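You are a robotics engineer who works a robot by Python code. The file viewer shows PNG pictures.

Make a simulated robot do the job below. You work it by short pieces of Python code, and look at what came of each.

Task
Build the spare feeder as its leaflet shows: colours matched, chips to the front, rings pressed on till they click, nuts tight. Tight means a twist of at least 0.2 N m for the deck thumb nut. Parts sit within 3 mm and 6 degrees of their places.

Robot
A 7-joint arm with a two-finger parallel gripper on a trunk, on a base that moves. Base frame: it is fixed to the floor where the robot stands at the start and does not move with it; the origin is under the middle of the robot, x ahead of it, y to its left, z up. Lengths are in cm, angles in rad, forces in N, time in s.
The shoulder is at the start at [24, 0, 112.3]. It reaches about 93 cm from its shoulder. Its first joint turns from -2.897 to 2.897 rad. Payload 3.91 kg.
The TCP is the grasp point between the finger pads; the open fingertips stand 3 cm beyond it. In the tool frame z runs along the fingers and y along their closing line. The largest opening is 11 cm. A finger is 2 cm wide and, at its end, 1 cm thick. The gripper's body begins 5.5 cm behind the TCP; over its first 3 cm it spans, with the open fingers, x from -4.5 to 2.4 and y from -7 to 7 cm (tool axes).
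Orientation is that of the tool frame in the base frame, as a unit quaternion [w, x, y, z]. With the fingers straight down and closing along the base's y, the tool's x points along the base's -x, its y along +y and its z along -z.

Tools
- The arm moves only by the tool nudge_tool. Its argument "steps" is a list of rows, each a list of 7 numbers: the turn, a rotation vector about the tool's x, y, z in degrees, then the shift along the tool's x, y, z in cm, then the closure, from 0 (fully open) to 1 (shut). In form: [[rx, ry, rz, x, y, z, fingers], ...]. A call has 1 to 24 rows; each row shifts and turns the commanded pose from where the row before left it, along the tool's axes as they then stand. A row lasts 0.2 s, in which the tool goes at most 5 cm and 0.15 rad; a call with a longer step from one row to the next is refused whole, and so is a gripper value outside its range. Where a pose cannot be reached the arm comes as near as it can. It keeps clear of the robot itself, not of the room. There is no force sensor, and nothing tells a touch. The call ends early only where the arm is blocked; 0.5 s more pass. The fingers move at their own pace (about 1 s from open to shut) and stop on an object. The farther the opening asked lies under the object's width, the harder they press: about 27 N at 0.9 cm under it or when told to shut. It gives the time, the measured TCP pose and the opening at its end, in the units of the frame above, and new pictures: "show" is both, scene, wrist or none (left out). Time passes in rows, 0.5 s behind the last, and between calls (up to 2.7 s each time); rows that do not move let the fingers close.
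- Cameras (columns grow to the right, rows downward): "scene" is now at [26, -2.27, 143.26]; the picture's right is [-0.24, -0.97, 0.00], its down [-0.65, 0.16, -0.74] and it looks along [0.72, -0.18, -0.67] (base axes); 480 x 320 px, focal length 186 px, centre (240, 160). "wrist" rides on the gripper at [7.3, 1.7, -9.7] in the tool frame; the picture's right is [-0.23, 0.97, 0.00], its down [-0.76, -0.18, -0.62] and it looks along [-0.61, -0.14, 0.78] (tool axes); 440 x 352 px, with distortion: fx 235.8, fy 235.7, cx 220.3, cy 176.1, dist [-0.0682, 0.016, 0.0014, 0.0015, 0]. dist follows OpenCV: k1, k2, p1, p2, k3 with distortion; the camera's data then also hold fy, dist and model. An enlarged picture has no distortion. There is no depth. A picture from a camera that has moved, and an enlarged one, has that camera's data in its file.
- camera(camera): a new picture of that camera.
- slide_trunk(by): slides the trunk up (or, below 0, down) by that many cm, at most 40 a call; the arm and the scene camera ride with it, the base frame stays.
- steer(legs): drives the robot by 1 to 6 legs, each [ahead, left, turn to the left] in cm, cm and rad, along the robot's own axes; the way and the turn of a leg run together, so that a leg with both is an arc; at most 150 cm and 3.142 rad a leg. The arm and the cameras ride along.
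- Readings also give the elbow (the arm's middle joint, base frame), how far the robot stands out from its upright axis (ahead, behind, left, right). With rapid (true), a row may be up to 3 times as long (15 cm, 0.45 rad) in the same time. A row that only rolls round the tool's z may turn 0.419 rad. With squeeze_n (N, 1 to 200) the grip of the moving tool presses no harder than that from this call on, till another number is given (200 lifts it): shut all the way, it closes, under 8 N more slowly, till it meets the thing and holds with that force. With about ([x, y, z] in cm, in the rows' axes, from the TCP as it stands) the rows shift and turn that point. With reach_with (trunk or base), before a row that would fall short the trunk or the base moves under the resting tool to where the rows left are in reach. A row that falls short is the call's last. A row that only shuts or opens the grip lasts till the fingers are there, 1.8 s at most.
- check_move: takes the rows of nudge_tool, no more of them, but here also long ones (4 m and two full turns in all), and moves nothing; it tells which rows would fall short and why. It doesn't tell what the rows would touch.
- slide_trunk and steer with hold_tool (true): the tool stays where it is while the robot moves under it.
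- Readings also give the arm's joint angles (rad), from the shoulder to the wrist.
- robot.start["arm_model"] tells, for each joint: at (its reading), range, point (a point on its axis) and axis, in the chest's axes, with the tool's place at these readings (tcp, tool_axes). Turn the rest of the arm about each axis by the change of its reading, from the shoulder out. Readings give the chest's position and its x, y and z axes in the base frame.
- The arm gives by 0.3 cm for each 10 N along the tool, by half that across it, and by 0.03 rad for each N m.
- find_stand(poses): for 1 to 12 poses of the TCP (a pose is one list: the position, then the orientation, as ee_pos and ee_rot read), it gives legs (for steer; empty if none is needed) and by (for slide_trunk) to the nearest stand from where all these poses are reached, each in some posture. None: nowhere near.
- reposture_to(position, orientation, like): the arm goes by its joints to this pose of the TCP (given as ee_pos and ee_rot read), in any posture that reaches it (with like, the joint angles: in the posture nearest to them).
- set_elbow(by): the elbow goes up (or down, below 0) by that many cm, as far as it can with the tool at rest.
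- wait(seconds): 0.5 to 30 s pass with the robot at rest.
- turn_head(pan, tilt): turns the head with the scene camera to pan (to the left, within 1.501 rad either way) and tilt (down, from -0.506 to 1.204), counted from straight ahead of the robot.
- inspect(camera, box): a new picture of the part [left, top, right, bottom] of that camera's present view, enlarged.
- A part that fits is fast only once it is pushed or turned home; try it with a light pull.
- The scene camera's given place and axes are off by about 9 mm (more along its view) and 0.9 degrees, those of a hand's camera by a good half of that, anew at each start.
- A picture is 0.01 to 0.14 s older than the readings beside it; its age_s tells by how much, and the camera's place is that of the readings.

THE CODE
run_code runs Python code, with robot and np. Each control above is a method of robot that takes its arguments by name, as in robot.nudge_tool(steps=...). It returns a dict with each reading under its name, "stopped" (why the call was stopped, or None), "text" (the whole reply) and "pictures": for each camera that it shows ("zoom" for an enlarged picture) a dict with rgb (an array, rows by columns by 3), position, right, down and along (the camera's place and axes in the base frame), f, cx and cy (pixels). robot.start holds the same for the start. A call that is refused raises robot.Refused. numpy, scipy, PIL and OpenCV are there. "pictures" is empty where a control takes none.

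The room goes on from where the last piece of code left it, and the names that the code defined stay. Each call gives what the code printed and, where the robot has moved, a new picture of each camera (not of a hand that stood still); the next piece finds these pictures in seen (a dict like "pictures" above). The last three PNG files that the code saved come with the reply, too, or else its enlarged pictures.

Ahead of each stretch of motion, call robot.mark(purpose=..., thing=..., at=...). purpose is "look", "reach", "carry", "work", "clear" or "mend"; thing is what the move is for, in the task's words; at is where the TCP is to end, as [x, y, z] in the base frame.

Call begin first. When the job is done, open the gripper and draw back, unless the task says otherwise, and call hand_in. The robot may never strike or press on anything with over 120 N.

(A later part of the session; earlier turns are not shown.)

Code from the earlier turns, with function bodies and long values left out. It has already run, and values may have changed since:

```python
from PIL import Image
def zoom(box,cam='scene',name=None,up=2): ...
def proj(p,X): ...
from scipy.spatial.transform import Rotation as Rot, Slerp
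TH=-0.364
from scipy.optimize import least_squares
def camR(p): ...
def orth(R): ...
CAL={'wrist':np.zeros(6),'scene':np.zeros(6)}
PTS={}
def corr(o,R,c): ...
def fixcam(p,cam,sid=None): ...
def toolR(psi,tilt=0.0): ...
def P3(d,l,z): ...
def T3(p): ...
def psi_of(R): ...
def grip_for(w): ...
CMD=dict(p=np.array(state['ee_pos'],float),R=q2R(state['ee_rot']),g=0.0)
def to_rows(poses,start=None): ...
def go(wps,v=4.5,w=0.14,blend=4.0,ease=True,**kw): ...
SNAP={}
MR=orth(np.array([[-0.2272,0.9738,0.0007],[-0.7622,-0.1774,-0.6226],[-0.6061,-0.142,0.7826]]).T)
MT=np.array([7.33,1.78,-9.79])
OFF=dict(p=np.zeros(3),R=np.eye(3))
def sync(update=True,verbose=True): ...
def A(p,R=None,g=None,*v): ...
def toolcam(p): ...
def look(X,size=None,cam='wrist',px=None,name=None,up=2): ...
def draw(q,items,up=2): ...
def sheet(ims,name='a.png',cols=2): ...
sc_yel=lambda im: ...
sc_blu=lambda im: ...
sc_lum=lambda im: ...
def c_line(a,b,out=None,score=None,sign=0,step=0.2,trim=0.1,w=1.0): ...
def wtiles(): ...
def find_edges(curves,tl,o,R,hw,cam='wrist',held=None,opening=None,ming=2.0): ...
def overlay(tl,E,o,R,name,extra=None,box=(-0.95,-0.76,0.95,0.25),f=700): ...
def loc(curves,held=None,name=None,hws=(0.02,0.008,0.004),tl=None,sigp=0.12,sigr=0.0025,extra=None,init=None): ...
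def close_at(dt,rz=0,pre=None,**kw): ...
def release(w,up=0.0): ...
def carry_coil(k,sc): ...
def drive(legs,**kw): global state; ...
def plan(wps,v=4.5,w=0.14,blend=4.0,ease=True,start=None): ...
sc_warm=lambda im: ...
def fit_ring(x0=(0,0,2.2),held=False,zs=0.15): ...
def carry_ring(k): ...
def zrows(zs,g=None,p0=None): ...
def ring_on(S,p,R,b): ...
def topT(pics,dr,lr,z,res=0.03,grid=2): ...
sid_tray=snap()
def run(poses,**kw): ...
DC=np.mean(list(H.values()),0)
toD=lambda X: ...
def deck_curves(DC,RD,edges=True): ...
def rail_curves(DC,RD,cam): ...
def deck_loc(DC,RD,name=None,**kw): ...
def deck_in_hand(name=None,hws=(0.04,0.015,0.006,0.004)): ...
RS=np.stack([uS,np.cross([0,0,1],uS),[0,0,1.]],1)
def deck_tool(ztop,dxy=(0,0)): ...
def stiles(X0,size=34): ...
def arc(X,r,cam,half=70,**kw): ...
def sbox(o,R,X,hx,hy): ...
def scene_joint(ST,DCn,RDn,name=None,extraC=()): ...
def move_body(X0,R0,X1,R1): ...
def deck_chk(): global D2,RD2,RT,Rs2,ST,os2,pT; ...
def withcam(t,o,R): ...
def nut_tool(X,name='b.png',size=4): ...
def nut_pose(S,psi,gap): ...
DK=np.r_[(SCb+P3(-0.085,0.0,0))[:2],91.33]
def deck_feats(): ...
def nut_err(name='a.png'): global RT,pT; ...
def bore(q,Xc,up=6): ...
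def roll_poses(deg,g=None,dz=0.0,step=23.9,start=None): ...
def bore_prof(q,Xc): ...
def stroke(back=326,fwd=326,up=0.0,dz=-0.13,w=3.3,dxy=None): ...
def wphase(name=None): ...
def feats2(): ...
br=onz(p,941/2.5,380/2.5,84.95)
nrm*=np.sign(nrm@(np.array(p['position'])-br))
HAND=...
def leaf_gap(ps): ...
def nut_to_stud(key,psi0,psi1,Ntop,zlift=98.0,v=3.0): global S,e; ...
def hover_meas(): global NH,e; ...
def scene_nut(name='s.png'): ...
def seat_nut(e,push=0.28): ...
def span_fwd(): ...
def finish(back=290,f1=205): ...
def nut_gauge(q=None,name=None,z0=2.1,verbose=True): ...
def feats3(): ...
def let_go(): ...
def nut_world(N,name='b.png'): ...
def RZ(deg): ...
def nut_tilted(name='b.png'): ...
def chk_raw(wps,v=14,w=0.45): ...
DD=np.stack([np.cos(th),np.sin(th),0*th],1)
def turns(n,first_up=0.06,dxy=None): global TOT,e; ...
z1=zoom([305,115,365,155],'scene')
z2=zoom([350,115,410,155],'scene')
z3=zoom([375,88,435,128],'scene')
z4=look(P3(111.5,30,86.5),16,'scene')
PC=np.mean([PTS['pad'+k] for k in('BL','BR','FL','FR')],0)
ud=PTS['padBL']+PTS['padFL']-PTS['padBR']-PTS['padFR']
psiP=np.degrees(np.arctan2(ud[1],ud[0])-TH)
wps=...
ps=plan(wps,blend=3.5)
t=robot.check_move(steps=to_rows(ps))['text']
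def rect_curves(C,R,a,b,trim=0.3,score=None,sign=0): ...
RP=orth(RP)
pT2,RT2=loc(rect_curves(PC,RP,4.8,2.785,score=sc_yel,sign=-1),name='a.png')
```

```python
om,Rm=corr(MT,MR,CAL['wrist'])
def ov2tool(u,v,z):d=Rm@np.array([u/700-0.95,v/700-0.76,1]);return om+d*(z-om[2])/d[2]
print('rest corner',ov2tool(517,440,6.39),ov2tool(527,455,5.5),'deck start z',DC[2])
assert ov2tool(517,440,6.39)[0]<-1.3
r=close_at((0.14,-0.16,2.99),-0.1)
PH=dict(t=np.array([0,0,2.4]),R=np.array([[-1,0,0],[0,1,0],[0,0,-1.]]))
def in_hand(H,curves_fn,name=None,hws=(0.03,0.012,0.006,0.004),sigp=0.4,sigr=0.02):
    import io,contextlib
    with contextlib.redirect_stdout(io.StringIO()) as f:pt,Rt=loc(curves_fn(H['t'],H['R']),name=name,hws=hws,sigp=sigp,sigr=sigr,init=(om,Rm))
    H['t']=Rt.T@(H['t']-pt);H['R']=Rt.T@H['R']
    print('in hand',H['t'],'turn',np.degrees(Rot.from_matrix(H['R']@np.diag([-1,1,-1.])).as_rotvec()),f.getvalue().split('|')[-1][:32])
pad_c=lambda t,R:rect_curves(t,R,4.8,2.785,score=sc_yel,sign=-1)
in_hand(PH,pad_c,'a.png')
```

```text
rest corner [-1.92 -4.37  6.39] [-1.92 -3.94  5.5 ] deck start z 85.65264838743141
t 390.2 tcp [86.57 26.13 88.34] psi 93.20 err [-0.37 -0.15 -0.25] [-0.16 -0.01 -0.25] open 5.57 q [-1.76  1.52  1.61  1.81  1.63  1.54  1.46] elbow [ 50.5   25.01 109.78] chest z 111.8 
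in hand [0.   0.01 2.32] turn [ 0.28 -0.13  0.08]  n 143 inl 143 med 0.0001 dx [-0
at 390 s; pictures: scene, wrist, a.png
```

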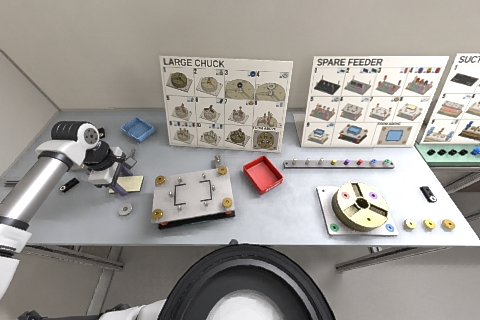

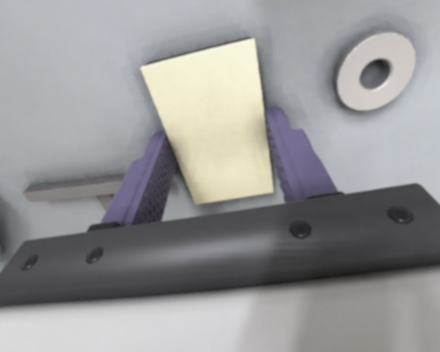

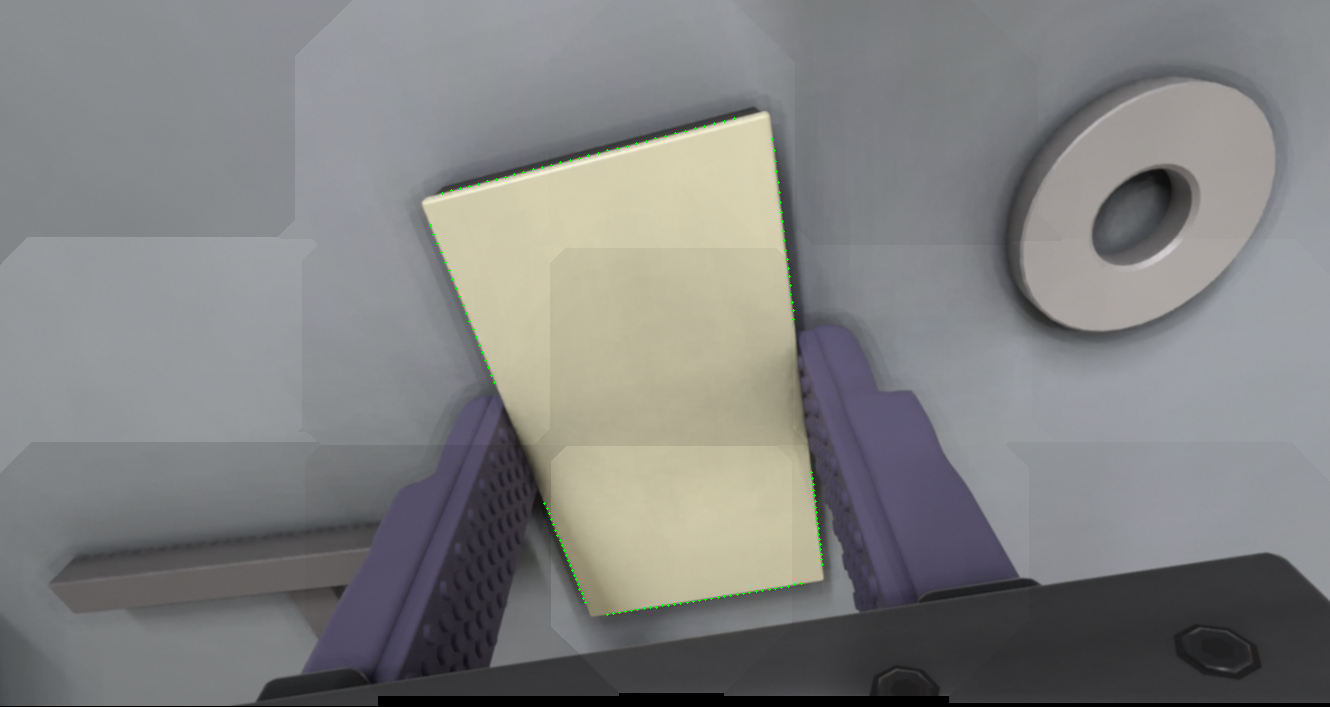

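```python
PT=1.03
def body_pose(H,ztop,dxy=(0,0)):
    R=RS@H['R'].T;return np.r_[DK[:2]+dxy,ztop]-R@H['t'],R
OFF['p']=P3(-0.33,-0.2,-0.22);OFF['R']=Rot.from_rotvec(P3(np.radians(0.05),np.radians(0.15),np.radians(0.1))).as_matrix()
pH,RH=body_pose(PH,91.33+PT+0.8)
robot.mark(purpose='carry',thing='pad',at=[float(x) for x in pH-[0,0,0.8]])
wps=[(CMD['p']+[0,0,10.2],CMD['R'],None,3.2),A(np.r_[pH[:2],98.5],RH,None,3.8),A(pH,RH,None,1.5)]
ps=plan(wps,blend=3.0)
for p,R,g in ps:print(T3(p),'%.0f'%psi_of(R))
t=robot.check_move(steps=to_rows(ps))['text'];print(t)
```

```text
[86.94 26.28 90.06] 93
[86.94 26.28 93.01] 93
[86.94 26.27 95.96] 93
[86.58 24.91 98.49] 93
[85.7  21.56 98.78] 94
[84.81 18.18 98.77] 95
[83.92 14.8  98.76] 96
[83.03 11.41 98.75] 97
[82.14  8.03 98.74] 97
[81.24  4.64 98.73] 98
[80.73  2.67 97.77] 99
[80.71  2.61 96.39] 99
[80.71  2.61 95.7 ] 99
every row is in reach
at 390 s; pictures: scene, wrist
```

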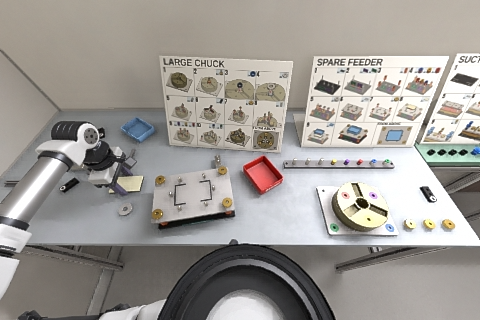

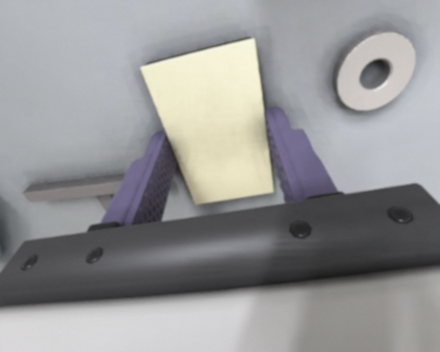

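```python
r=run(ps)
in_hand(PH,pad_c,'b.png')
held=[[(-4.9,4.9),(-2.9,2.9),(2.25,3.4)]]
pT,RT=loc(feats3(),held=held,name='a.png')
def body_err(H,ztop):
    X=pT+RT@H['t'];R=RT@H['R'];print('offset (u,v,z)',RS.T@(X-np.r_[DK[:2],ztop]),'turn',np.degrees(Rot.from_matrix(RS.T@R).as_rotvec()));return X,R
X,R=body_err(PH,91.33+PT)
z=look(DK+[0,0,1],16,'scene',name='s.png',up=2)
```

```text
t 393.3 tcp [80.35  2.26 95.3 ] psi 98.68 err [-0.36 -0.35 -0.4 ] [ 0.07 -0.12  0.16] open 5.57 q [-1.71  1.66  1.47  2.47  1.44  1.57  0.65] elbow [ 52.08  25.02 115.37] chest z 112.04 
in hand [-0.09  0.02  2.36] turn [0.43 0.57 0.02]  n 143 inl 123 med 0.0003 dx [-0
loc: tcp [80.39  2.32 95.36] psi 98.80 z [-0.14 -0.13] | -cmd [-0.32 -0.29 -0.34] [ 0.1   0.04 -0.04] | n 115 inl 101 med 0.0002 dx [-0.07 -0.06 -0.05] [0.03 0.   0.01]
offset (u,v,z) [0.01 0.01 0.64] turn [-0.27  0.67 -0.08]
at 393 s; pictures: scene, wrist, b.png, a.png, s.png
```

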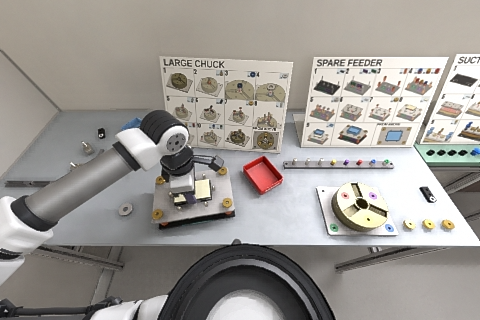

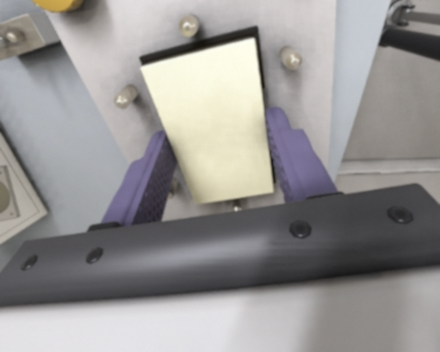

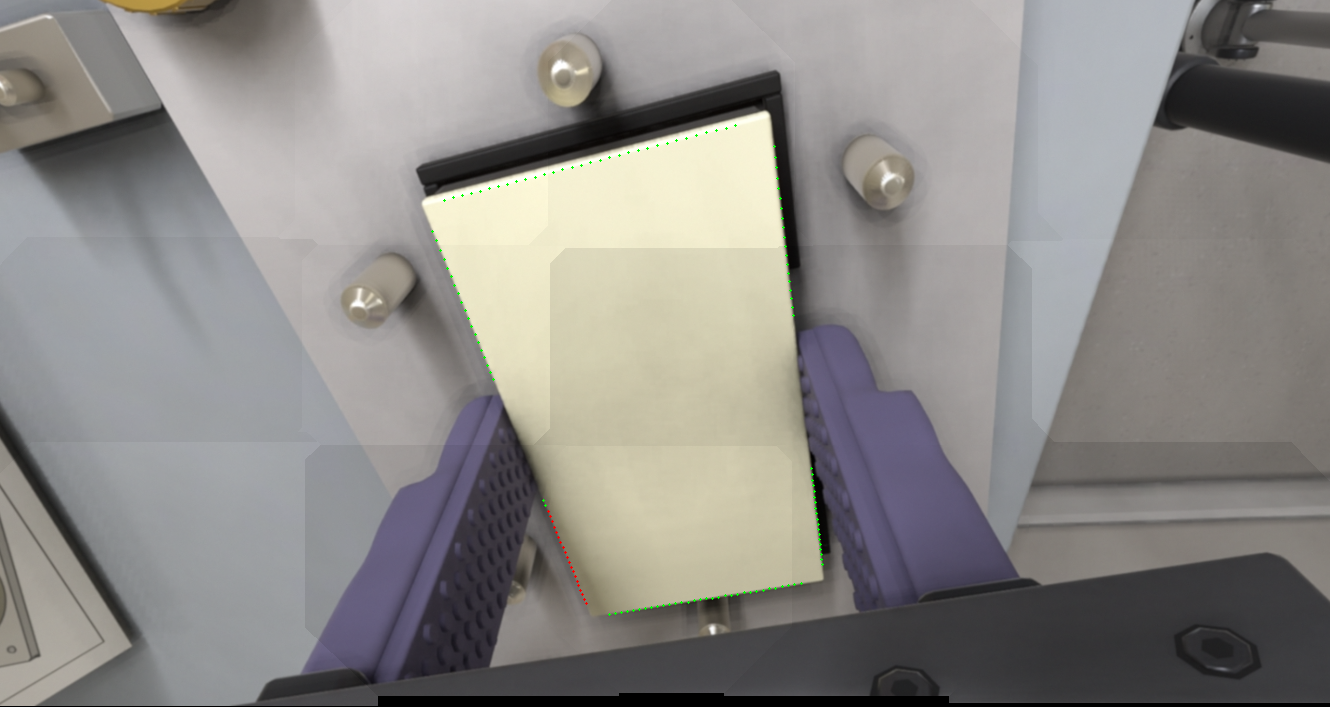

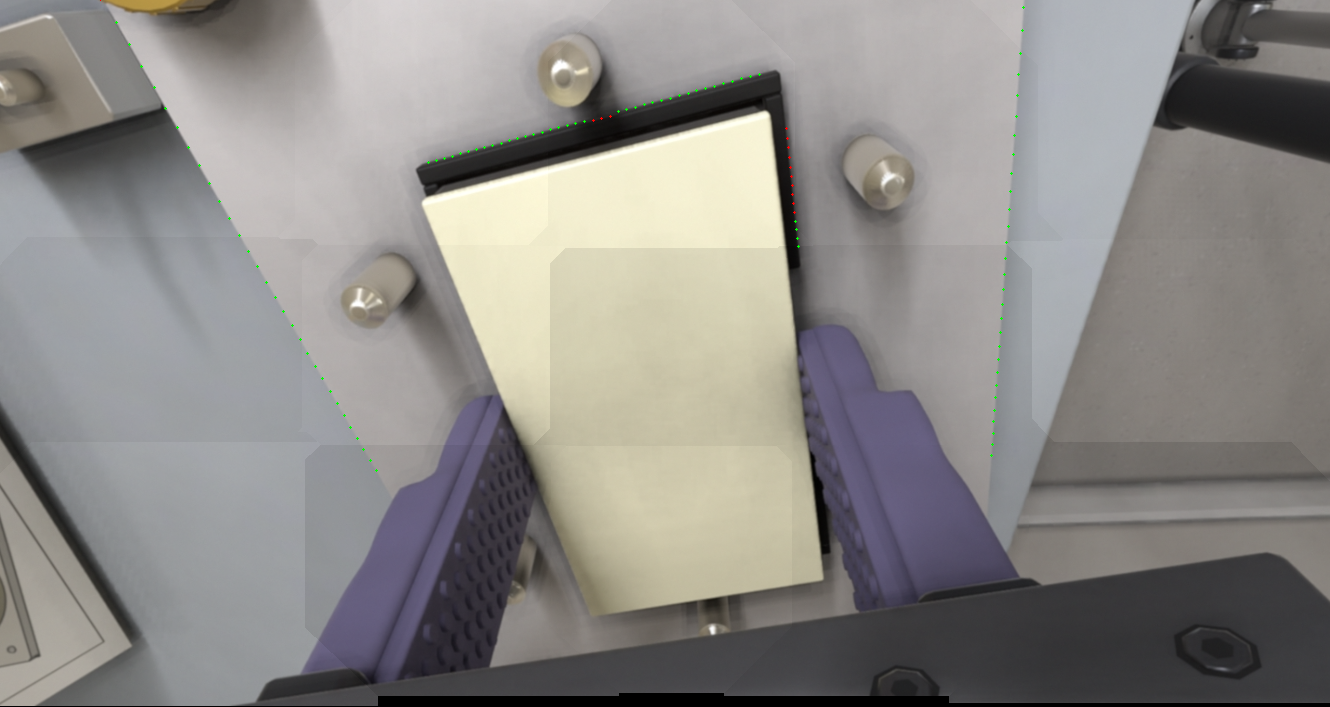

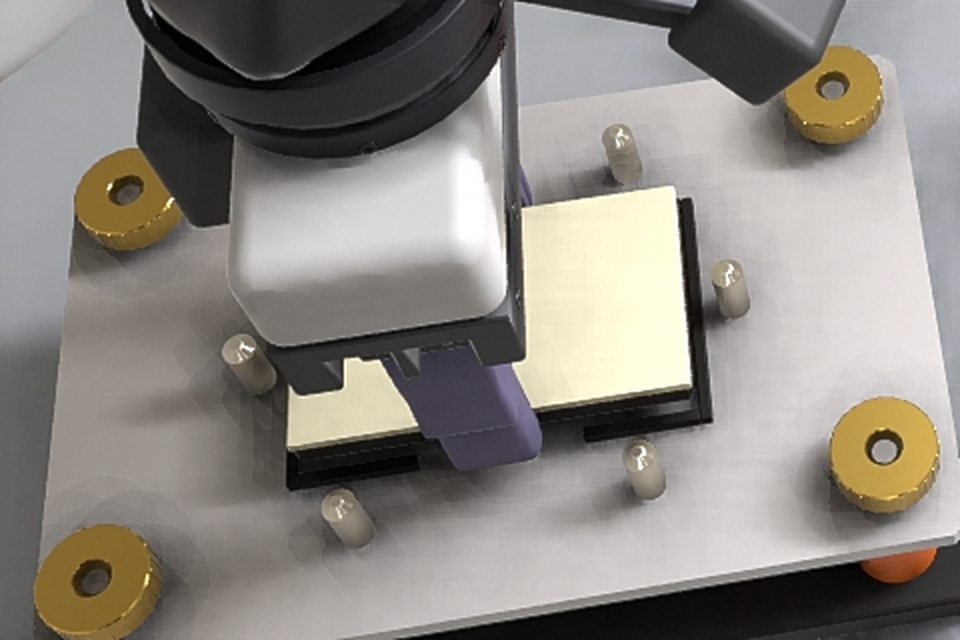

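```python
pad_l=lambda t,R:rect_curves(t,R,4.8,2.785,score=sc_lum,sign=-1)
in_hand(PH,pad_l)
PINS=[(3.48*a,4.43*b) for a in(1,-1) for b in(1,-1)]+[(5.95,0),(-5.95,0)]
X,R=body_err(PH,91.33+PT)
ims=[]
for uv in((-5.95,0),(-3.48,4.43),(-3.48,-4.43)):
    P=DK+RS@[*uv,1.8];z=look(P,3,'wrist');q=toolcam(z);qw=withcam(q,pT+RT@q['position'],RT@camR(q))
    ims.append(draw(qw,[(proj(qw,P+0.17*DD)[0],(255,0,0)),(proj(qw,P-[0,0,1.8]+0.4*DD)[0],(0,0,255)),(proj(qw,P-[0,0,0.35]+0.4*DD)[0],(0,255,0))]+[(proj(qw,c['P'])[0],(255,0,255)) for c in rail_curves(DK,RS,qw['position'])],2))
P=DK+RS@[-4.9,2.87,0.35];z=look(P,3,'wrist');q=toolcam(z);qw=withcam(q,pT+RT@q['position'],RT@camR(q));q2=dict(qw);q2['rgb']=np.clip((qw['rgb']/255.)**0.45*300,0,255).astype(np.uint8)
ims.append(draw(q2,[(proj(qw,c['P'])[0],(255,0,255)) for c in rail_curves(DK,RS,qw['position'])]+[(proj(qw,c['P'])[0],(0,255,0)) for c in rect_curves(X-[0,0,PT],R,4.8,2.785,trim=0)],2))
sheet(ims,'b.png')
```

```text
in hand [-0.    0.01  2.33] turn [ 0.36 -0.1   0.11]  n 143 inl 143 med 0.0001 dx [0.
offset (u,v,z) [-0.09  0.    0.67] turn [-0.2   0.   -0.17]
at 393 s; pictures: b.png
```

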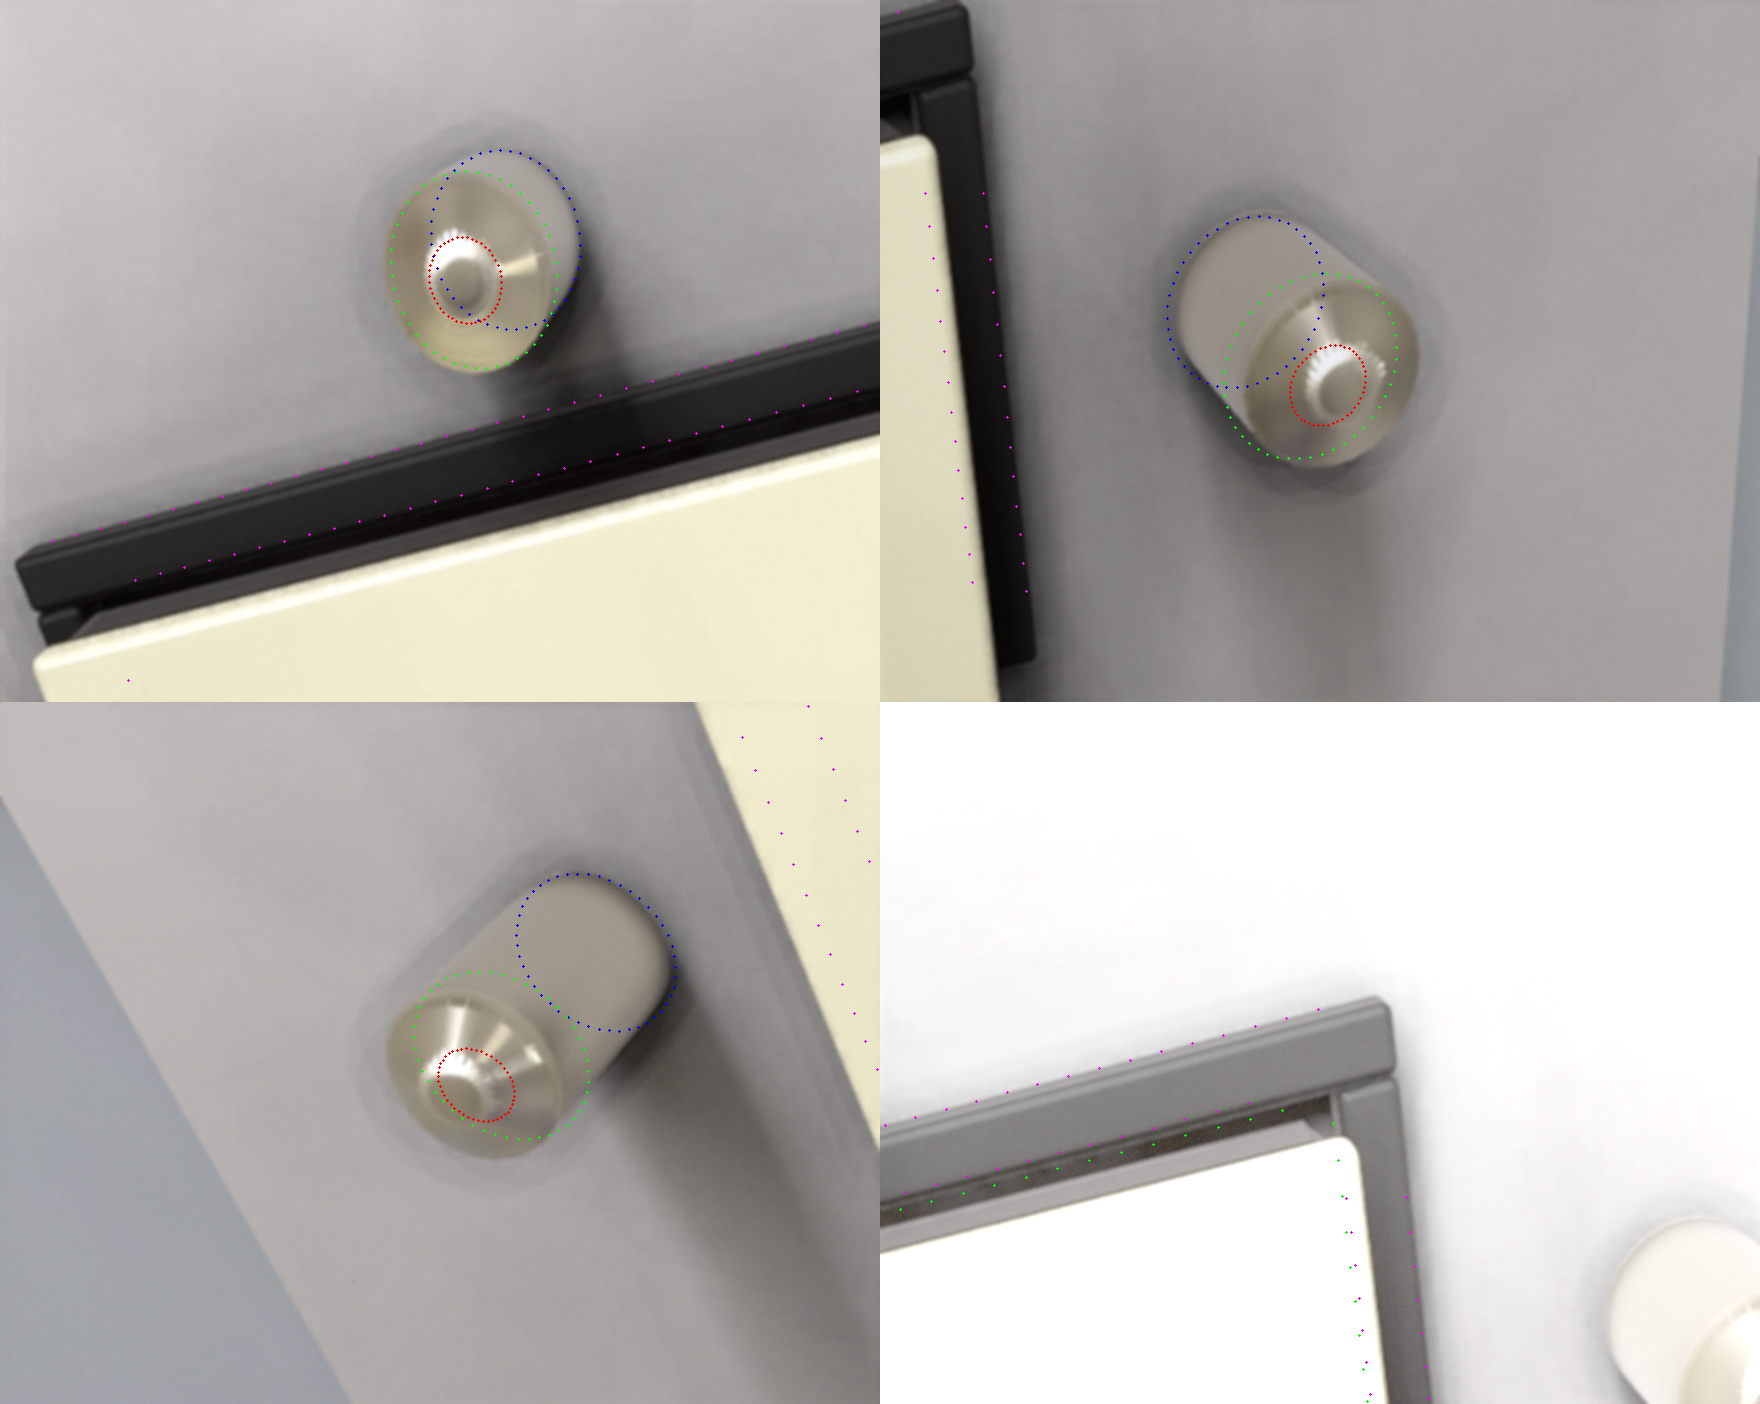

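```python
p0=CMD['p']+RS@[0.09,0.0,0];R0=RZ(0.12)@CMD['R']
run([(p0-[0,0,z],R0,1.0) for z in(0.12,0.4,0.75)])
in_hand(PH,pad_l);pT,RT=loc(feats3(),held=held,name='a.png');X,R=body_err(PH,91.33+PT)
z=look(DK+[0,0,1],13,'scene',name='s.png',up=2)
```

```text
t 394.2 tcp [80.5   2.42 94.6 ] psi 99.00 err [-0.19 -0.28 -0.35] [-0.02 -0.19 -0.04] open 5.57 q [-1.72  1.65  1.49  2.48  1.46  1.56  0.65] elbow [ 52.05  24.97 115.29] chest z 112.03 
in hand [-0.    0.01  2.33] turn [ 0.38 -0.2   0.09]  n 143 inl 143 med 0.0001 dx [0.
loc: tcp [80.39  2.42 94.7 ] psi 99.08 z [ 0.01 -0.1 ] | -cmd [-0.3  -0.28 -0.25] [ 0.13 -0.11  0.12] | n 117 inl 99 med 0.0001 dx [-0.03 -0.02  0.05] [ 0.01  0.03 -0.01]
offset (u,v,z) [ 0.01 -0.03  0.01] turn [-0.38 -0.1   0.13]
at 394 s; pictures: scene, wrist, a.png, s.png
```

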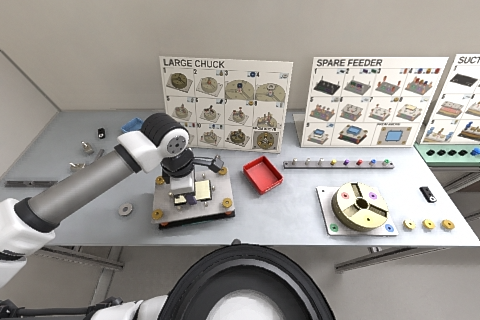

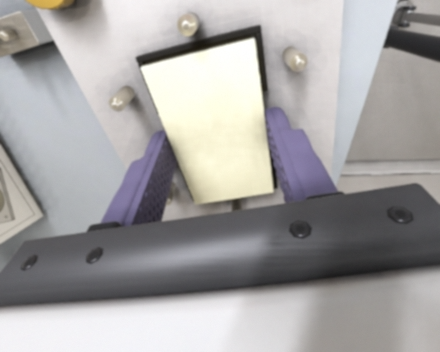

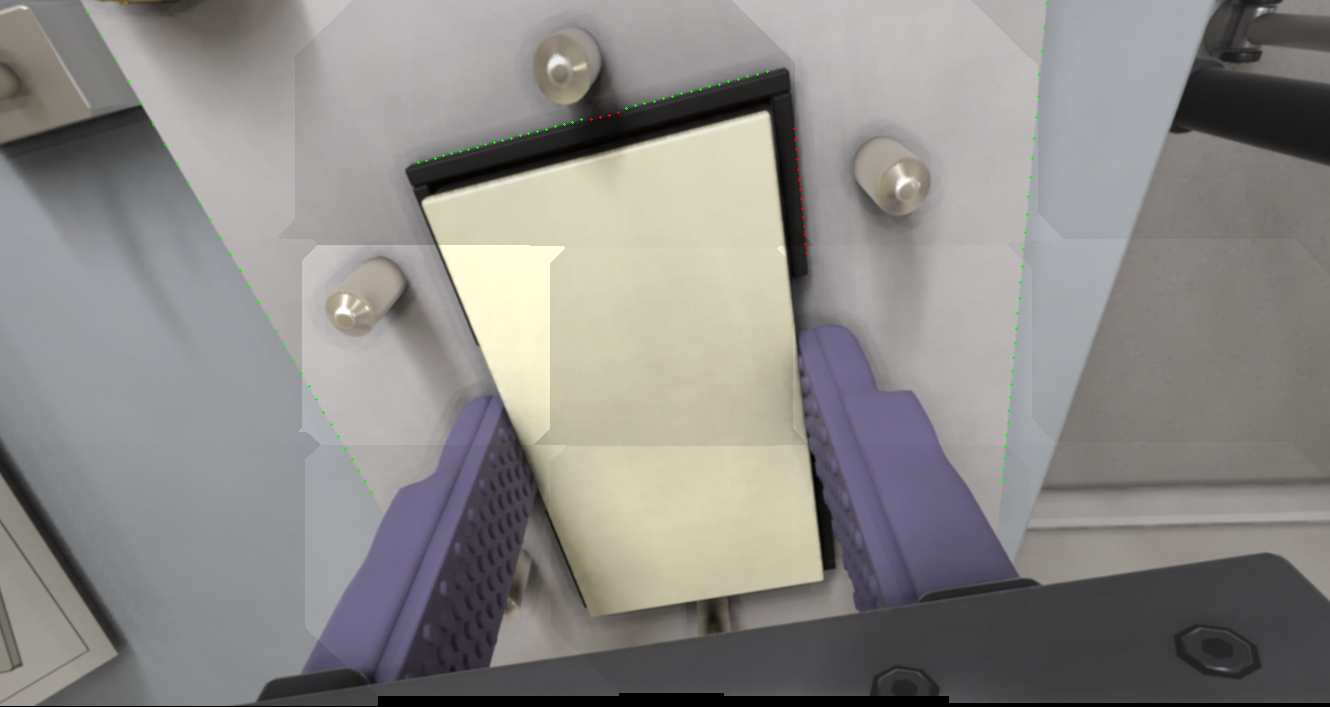

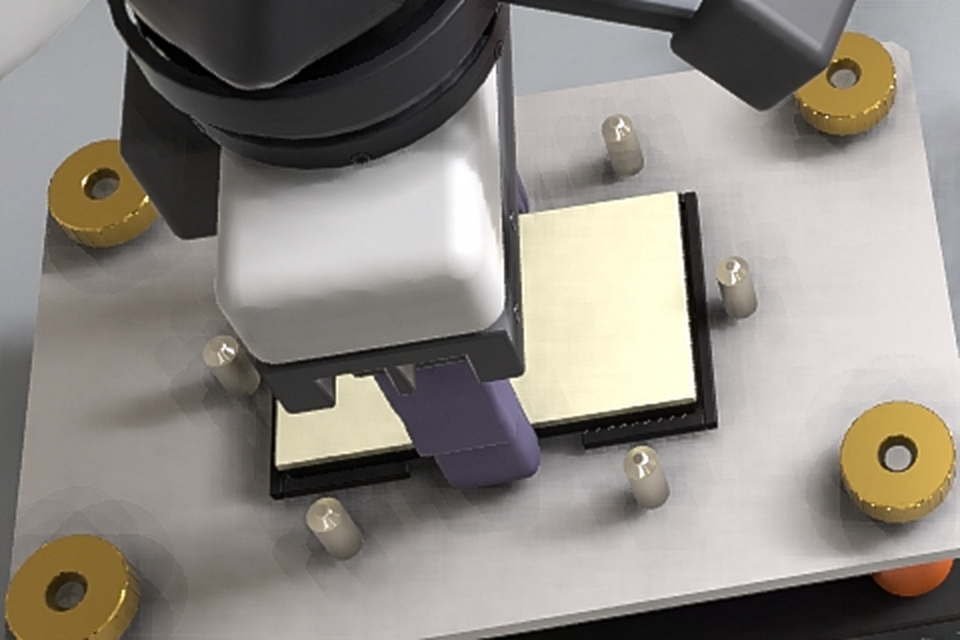

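```python
zs=look(P3(111.5,30,86.5),16,'scene');qs=fixcam(zs,'scene')
wt=[fixcam(t,'wrist',sid_tray) for t in SNAP[sid_tray]['tiles']];print(T3(wt[0]['position']),T3(qs['position']))
sheet([topT([qs],(103,120),(21,39),87.55,res=0.022,grid=2),topT(wt,(103,120),(21,39),87.55,res=0.022,grid=2)],'b.png')
```

```text
[99.29 24.46 97.85] [ 56.58 -10.85 140.17]
at 394 s; pictures: b.png
```

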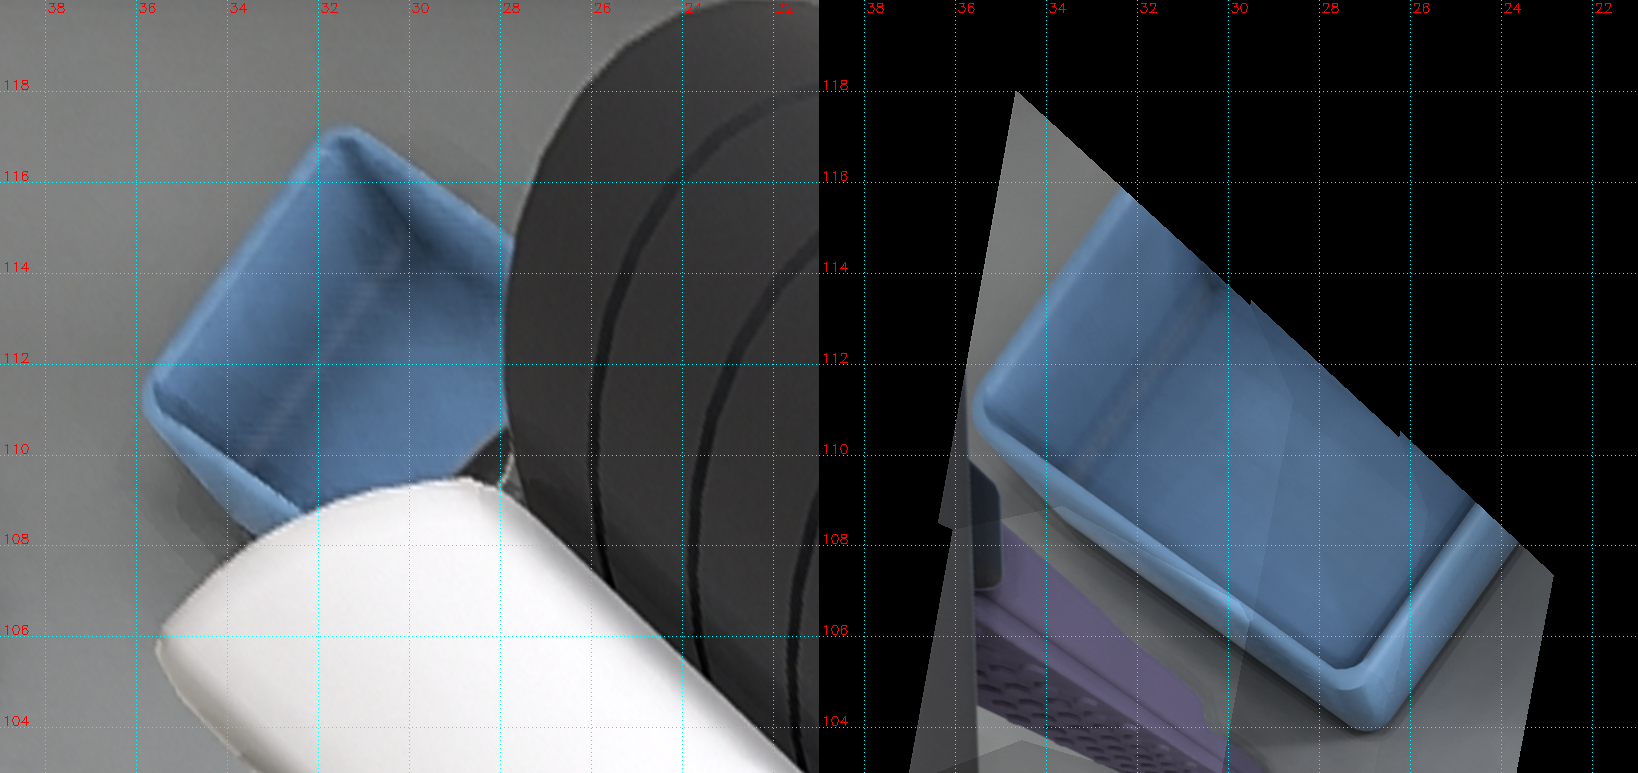

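```python
q4=fixcam(z4,'scene');Image.fromarray(topT([q4],(103,120),(21,39),87.65,res=0.022,grid=2)).save('b.png')
TC=P3(110.95,29.3,87.65);psiT=54.5
OFF['p']=P3(-0.4,-0.2,-0.35);OFF['R']=Rot.from_rotvec(P3(np.radians(0.0),np.radians(0.2),np.radians(0.1))).as_matrix()
wpsT=[(CMD['p']+[0,0,4.0],CMD['R'],None,2.2),A(P3(97,25,98.5),toolR(68),grip_for(9.8),4.6),A(np.r_[TC[:2],98.0],toolR(psiT),None,4.2),A(np.r_[TC[:2],92.6],toolR(psiT),None,2.6)]
ps=plan(wpsT,blend=4.0)
for p,R,g in ps:
    H=np.array([T3(x) for x in p+HAND@R.T]);k=H[:,1]<18.5
    print(T3(p),'%.0f %.2f'%(psi_of(R),g),'leaf %.1f'%(((p+HAND@R.T-br)@nrm)[k].min() if k.any() else 99))
print(robot.check_move(steps=to_rows(ps+[(ps[-1][0]-[0,0,3.6],ps[-1][1],ps[-1][2])]))['text'])
```

```text
[80.7   2.7  96.04] 99 1.00 leaf 19.8
[80.86  2.93 98.16] 99 1.00 leaf 20.7
[83.18  6.05 98.94] 94 0.11 leaf 19.3
[85.89  9.7  98.92] 89 0.11 leaf 17.4
[88.6  13.35 98.9 ] 84 0.11 leaf 15.4
[91.31 17.   98.89] 79 0.11 leaf 13.3
[94.02 20.65 98.87] 74 0.11 leaf 12.8
[96.98 24.08 98.84] 69 0.11 leaf 17.4
[100.63  26.18  98.73] 65 0.11 leaf 16.0
[104.59  27.42  98.59] 61 0.11 leaf 13.2
[108.55  28.64  98.45] 57 0.11 leaf 10.4
[111.2   29.45  96.79] 54 0.11 leaf 99.0
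[111.35  29.5   94.23] 54 0.11 leaf 99.0
[111.35  29.5   92.95] 54 0.11 leaf 99.0
every row is in reach
at 394 s; pictures: scene, wrist, b.png
```

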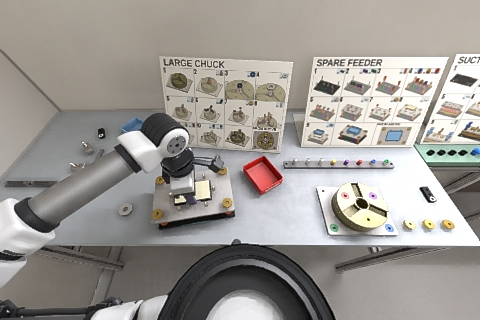

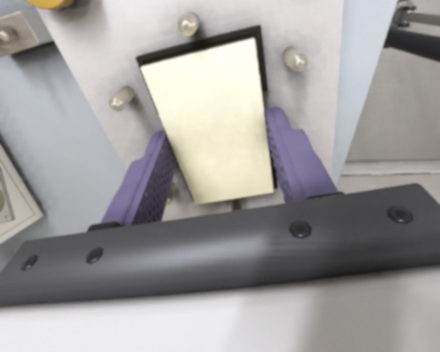

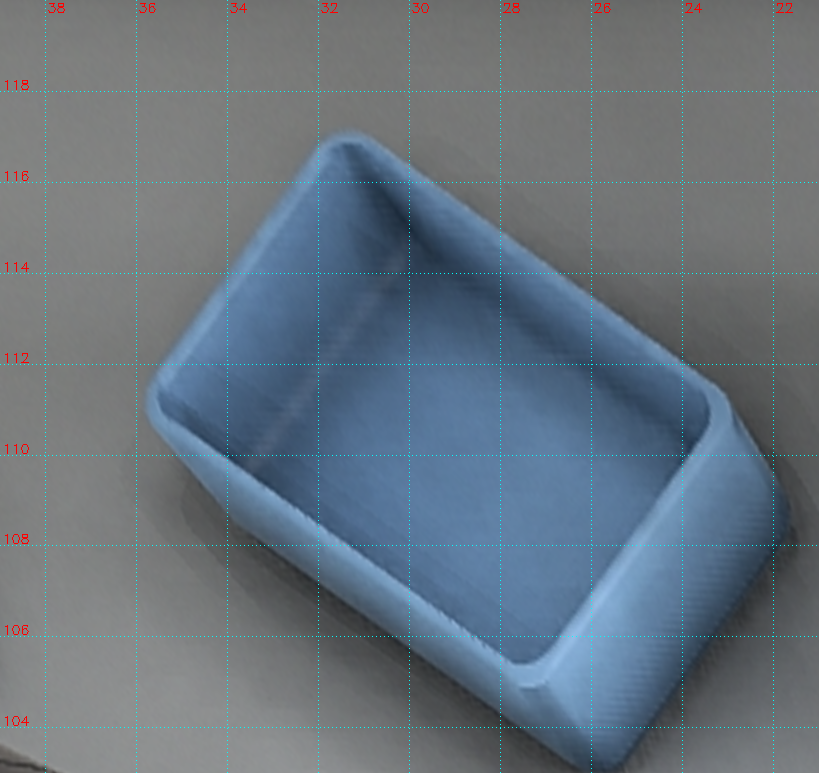

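```python
robot.mark(purpose='clear',thing='pad',at=[float(x) for x in CMD['p']+[0,0,4]])
release(6.8)
robot.mark(purpose='reach',thing='tray',at=[float(x) for x in np.r_[TC[:2],88.8]])
r=go(wpsT,blend=4.0);pT,RT=sync(True)
wt2=[fixcam(t,'wrist') for t in wtiles()]
Image.fromarray(topT(wt2,(103,120),(21,39),87.65,res=0.022,grid=2)).save('b.png')
overlay(wtiles(),[],om,Rm,'a.png')
z=look(DK+[0,0,1],13,'scene',name='s.png',up=2)
```

```text
t 395.0 tcp [80.44  2.51 94.68] psi 99.09 err [-0.26 -0.19 -0.27] [-0.51 -0.14 -0.13] open 6.74 q [-1.71  1.65  1.49  2.47  1.45  1.56  0.65] elbow [ 51.99  24.91 115.32] chest z 112.04 
t 398.2 tcp [111.04  29.38  92.56] psi 54.57 err [-0.31 -0.12 -0.39] [-0.34  0.3  -0.17] open 9.84 q [-0.96  1.59  1.56  0.68  1.57  1.59  2.47] elbow [ 77.33  15.99 112.32] chest z 111.67 
cam-tcp [110.96  29.4   92.64] psi 54.59 zaxis(deg) [-0.14  0.03] | minus cmd [-0.39 -0.1  -0.31] [0.03 0.34 0.19]
at 398 s; pictures: scene, wrist, b.png, a.png, s.png
```

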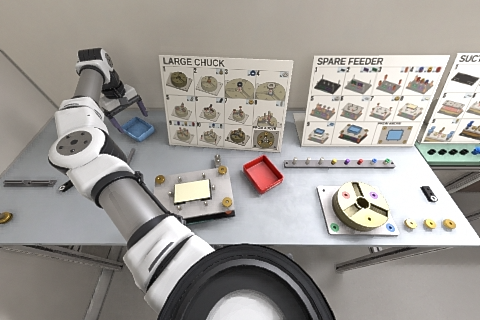

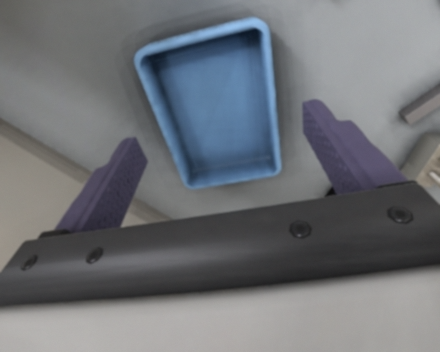

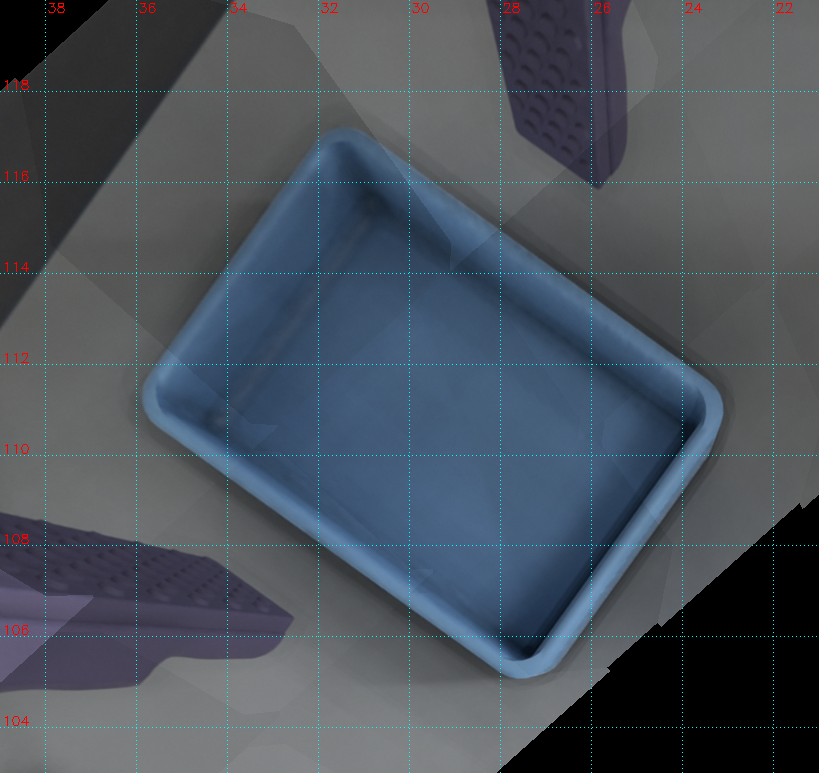

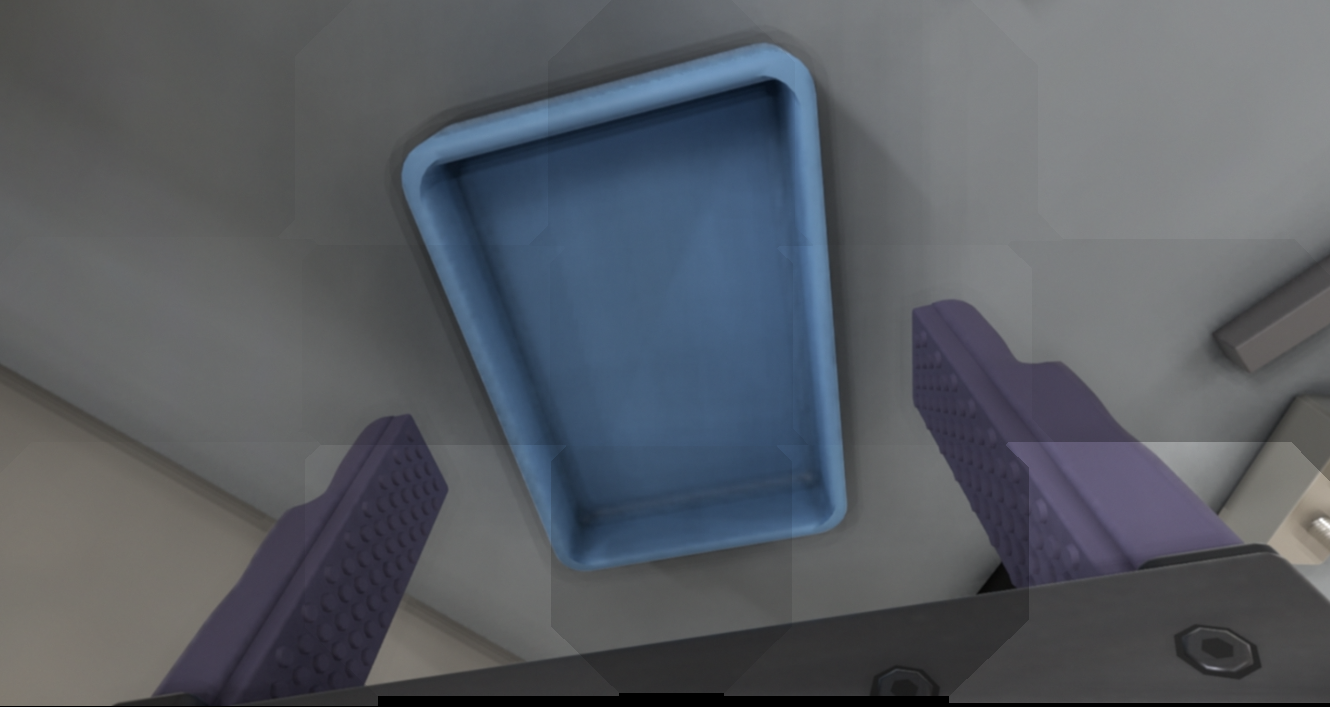

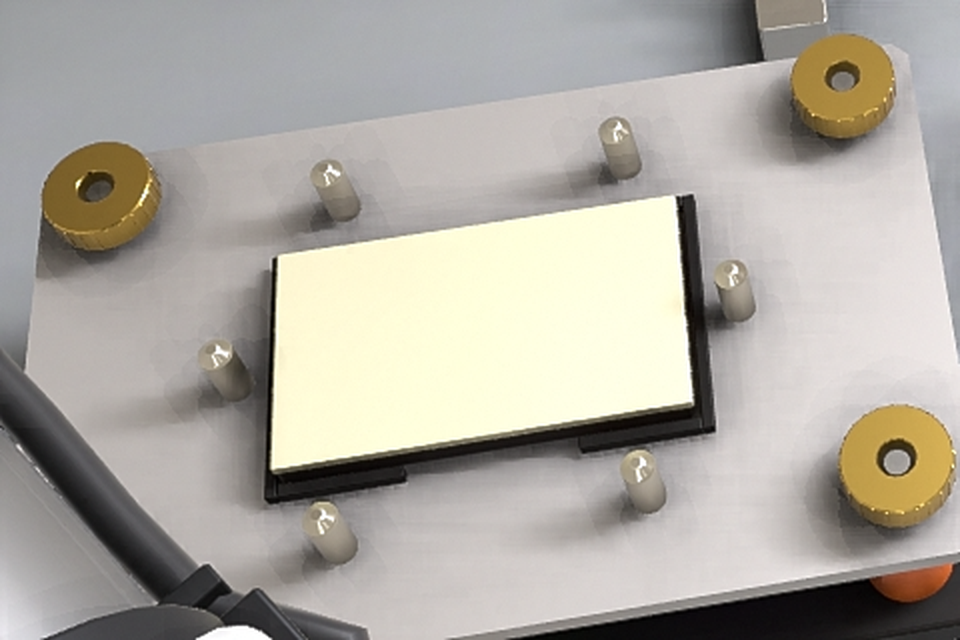

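```python
def rrect(C,R,a,b,r,near=True):
    W=lambda u,v:C+R@np.array([u,v,0.]);kw=dict(score=sc_blu,sign=-1,step=0.15,trim=0.05)
    Cv=[c_line(W(-a+r,b*s),W(a-r,b*s),out=R[:,1]*s,**kw) for s in(1,-1)]+[c_line(W(a,-b+r),W(a,b-r),out=R[:,0],**kw)]
    for su in(1,-1):
        for sv in(1,-1):
            th=np.radians(np.linspace(5,85,12) if su>0 else np.linspace(35,85,10));Nn=np.stack([su*np.cos(th),sv*np.sin(th),0*th],1)
            Cv.append(dict(P=W(su*(a-r),sv*(b-r))+r*Nn@R.T,N=Nn@R.T,T=np.cross([0,0,1],Nn)@R.T,score=sc_blu,sign=-1,w=1.0))
    if near:Cv.append(c_line(W(-a,-b+r),W(-a,b-r),out=-R[:,0],**dict(kw,w=0.7)))
    return Cv
def RU(psi):a=TH+np.radians(psi);return Rot.from_rotvec([0,0,a]).as_matrix()
tl=wtiles();qw=fixcam(tl[0],'wrist');o,Rc=qw['position'],camR(qw)
x=np.array([111.25,29.6,54.4,5.25,3.8,0.7]);ZR=87.42
mk=lambda x,near=False:rrect(P3(x[0],x[1],ZR),RU(x[2]),x[3],x[4],x[5],near)
for hw in(0.02,0.008,0.004):
    E=find_edges(mk(x),tl,o,Rc,hw);Pl=(E[:,:3]-P3(x[0],x[1],ZR))@RU(x[2]);M=np.array([(lambda d:o+d*(ZR-o[2])/d[2])(Rc@[*m,1]) for m in E[:,5:7]])
    def f(x):
        L=np.abs((M-P3(x[0],x[1],ZR))@RU(x[2]))[:,:2]-[x[3]-x[5],x[4]-x[5]];return np.linalg.norm(np.maximum(L,0),axis=1)+np.minimum(L.max(1),0)-x[5]
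    x=least_squares(f,x,loss='cauchy',f_scale=0.02).x
print(x,np.median(np.abs(f(x))))
overlay(tl,[],o,Rc,'a.png',np.concatenate([c['P'] for c in mk(x,True)]))
TCw=P3(x[0],x[1],ZR);TA,TB,TRr=x[3:];print('tray in tool',RT.T@(TCw-pT),x[2]-psi_of(RT))
```

```text
[111.22  29.56  54.3    5.51   4.01   0.81] 0.0020101513010660765
tray in tool [-0.29 -0.14  5.22] -0.2879496125730725
at 398 s; pictures: a.png
```

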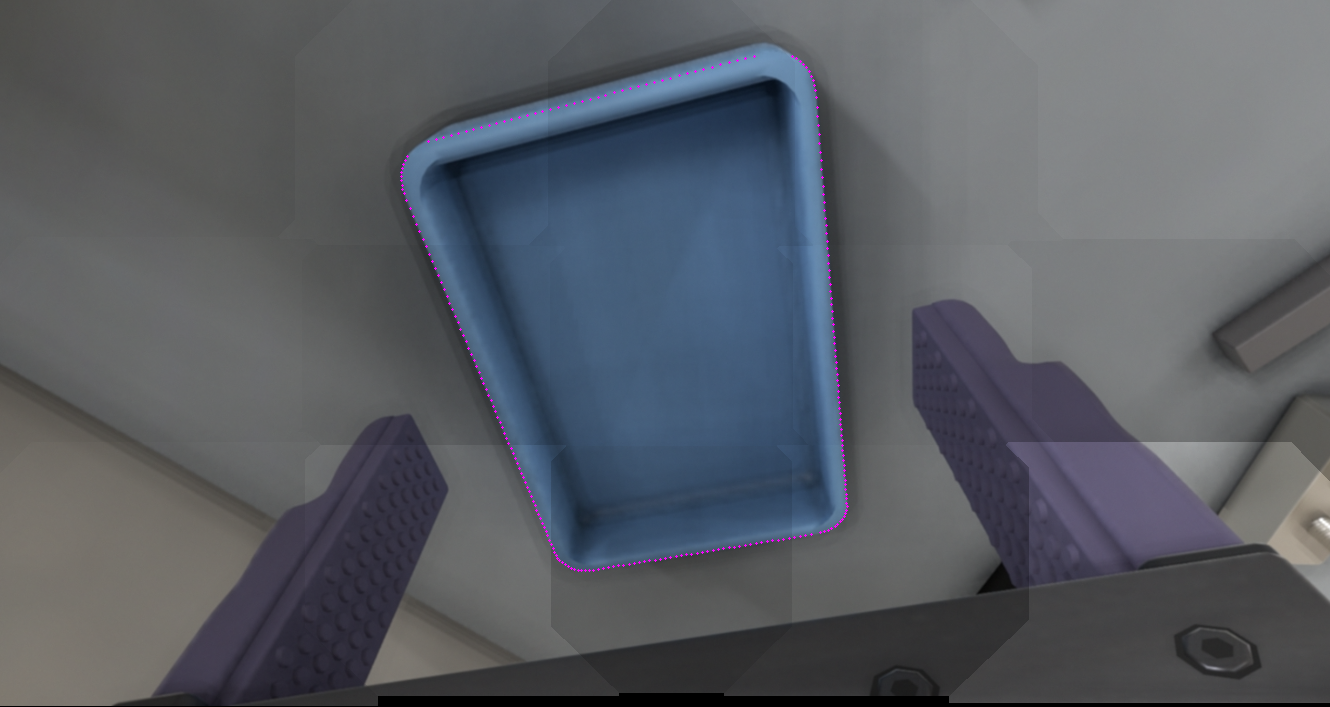

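```python
r=close_at((-0.29,-0.14,3.54),0.29)
TH_=dict(t=np.array([0,0,5.22-3.54]),R=np.diag([-1,1,-1.]))
tray_c=lambda t,R:rrect_l(t,R)
def rrect_l(t,R):
    out=[]
    for c in rrect(np.zeros(3),np.eye(3),TA,TB,TRr,False):out.append(dict(c,P=c['P']@R.T+t,N=c['N']@R.T,T=c['T']@R.T))
    return out
in_hand(TH_,tray_c,'a.png')
```

```text
t 400.8 tcp [111.28  29.48  89.13] psi 54.21 err [-0.37 -0.18 -0.28] [-0.27  0.08 -0.1 ] open 7.94 q [-0.94  1.54  1.58  0.64  1.59  1.55  2.49] elbow [ 78.12  15.74 110.49] chest z 111.67 
in hand [-0.   -0.01  1.76] turn [ 0.11  0.03 -0.16]  n 110 inl 110 med 0.0002 dx [ 0
at 401 s; pictures: scene, wrist, a.png
```

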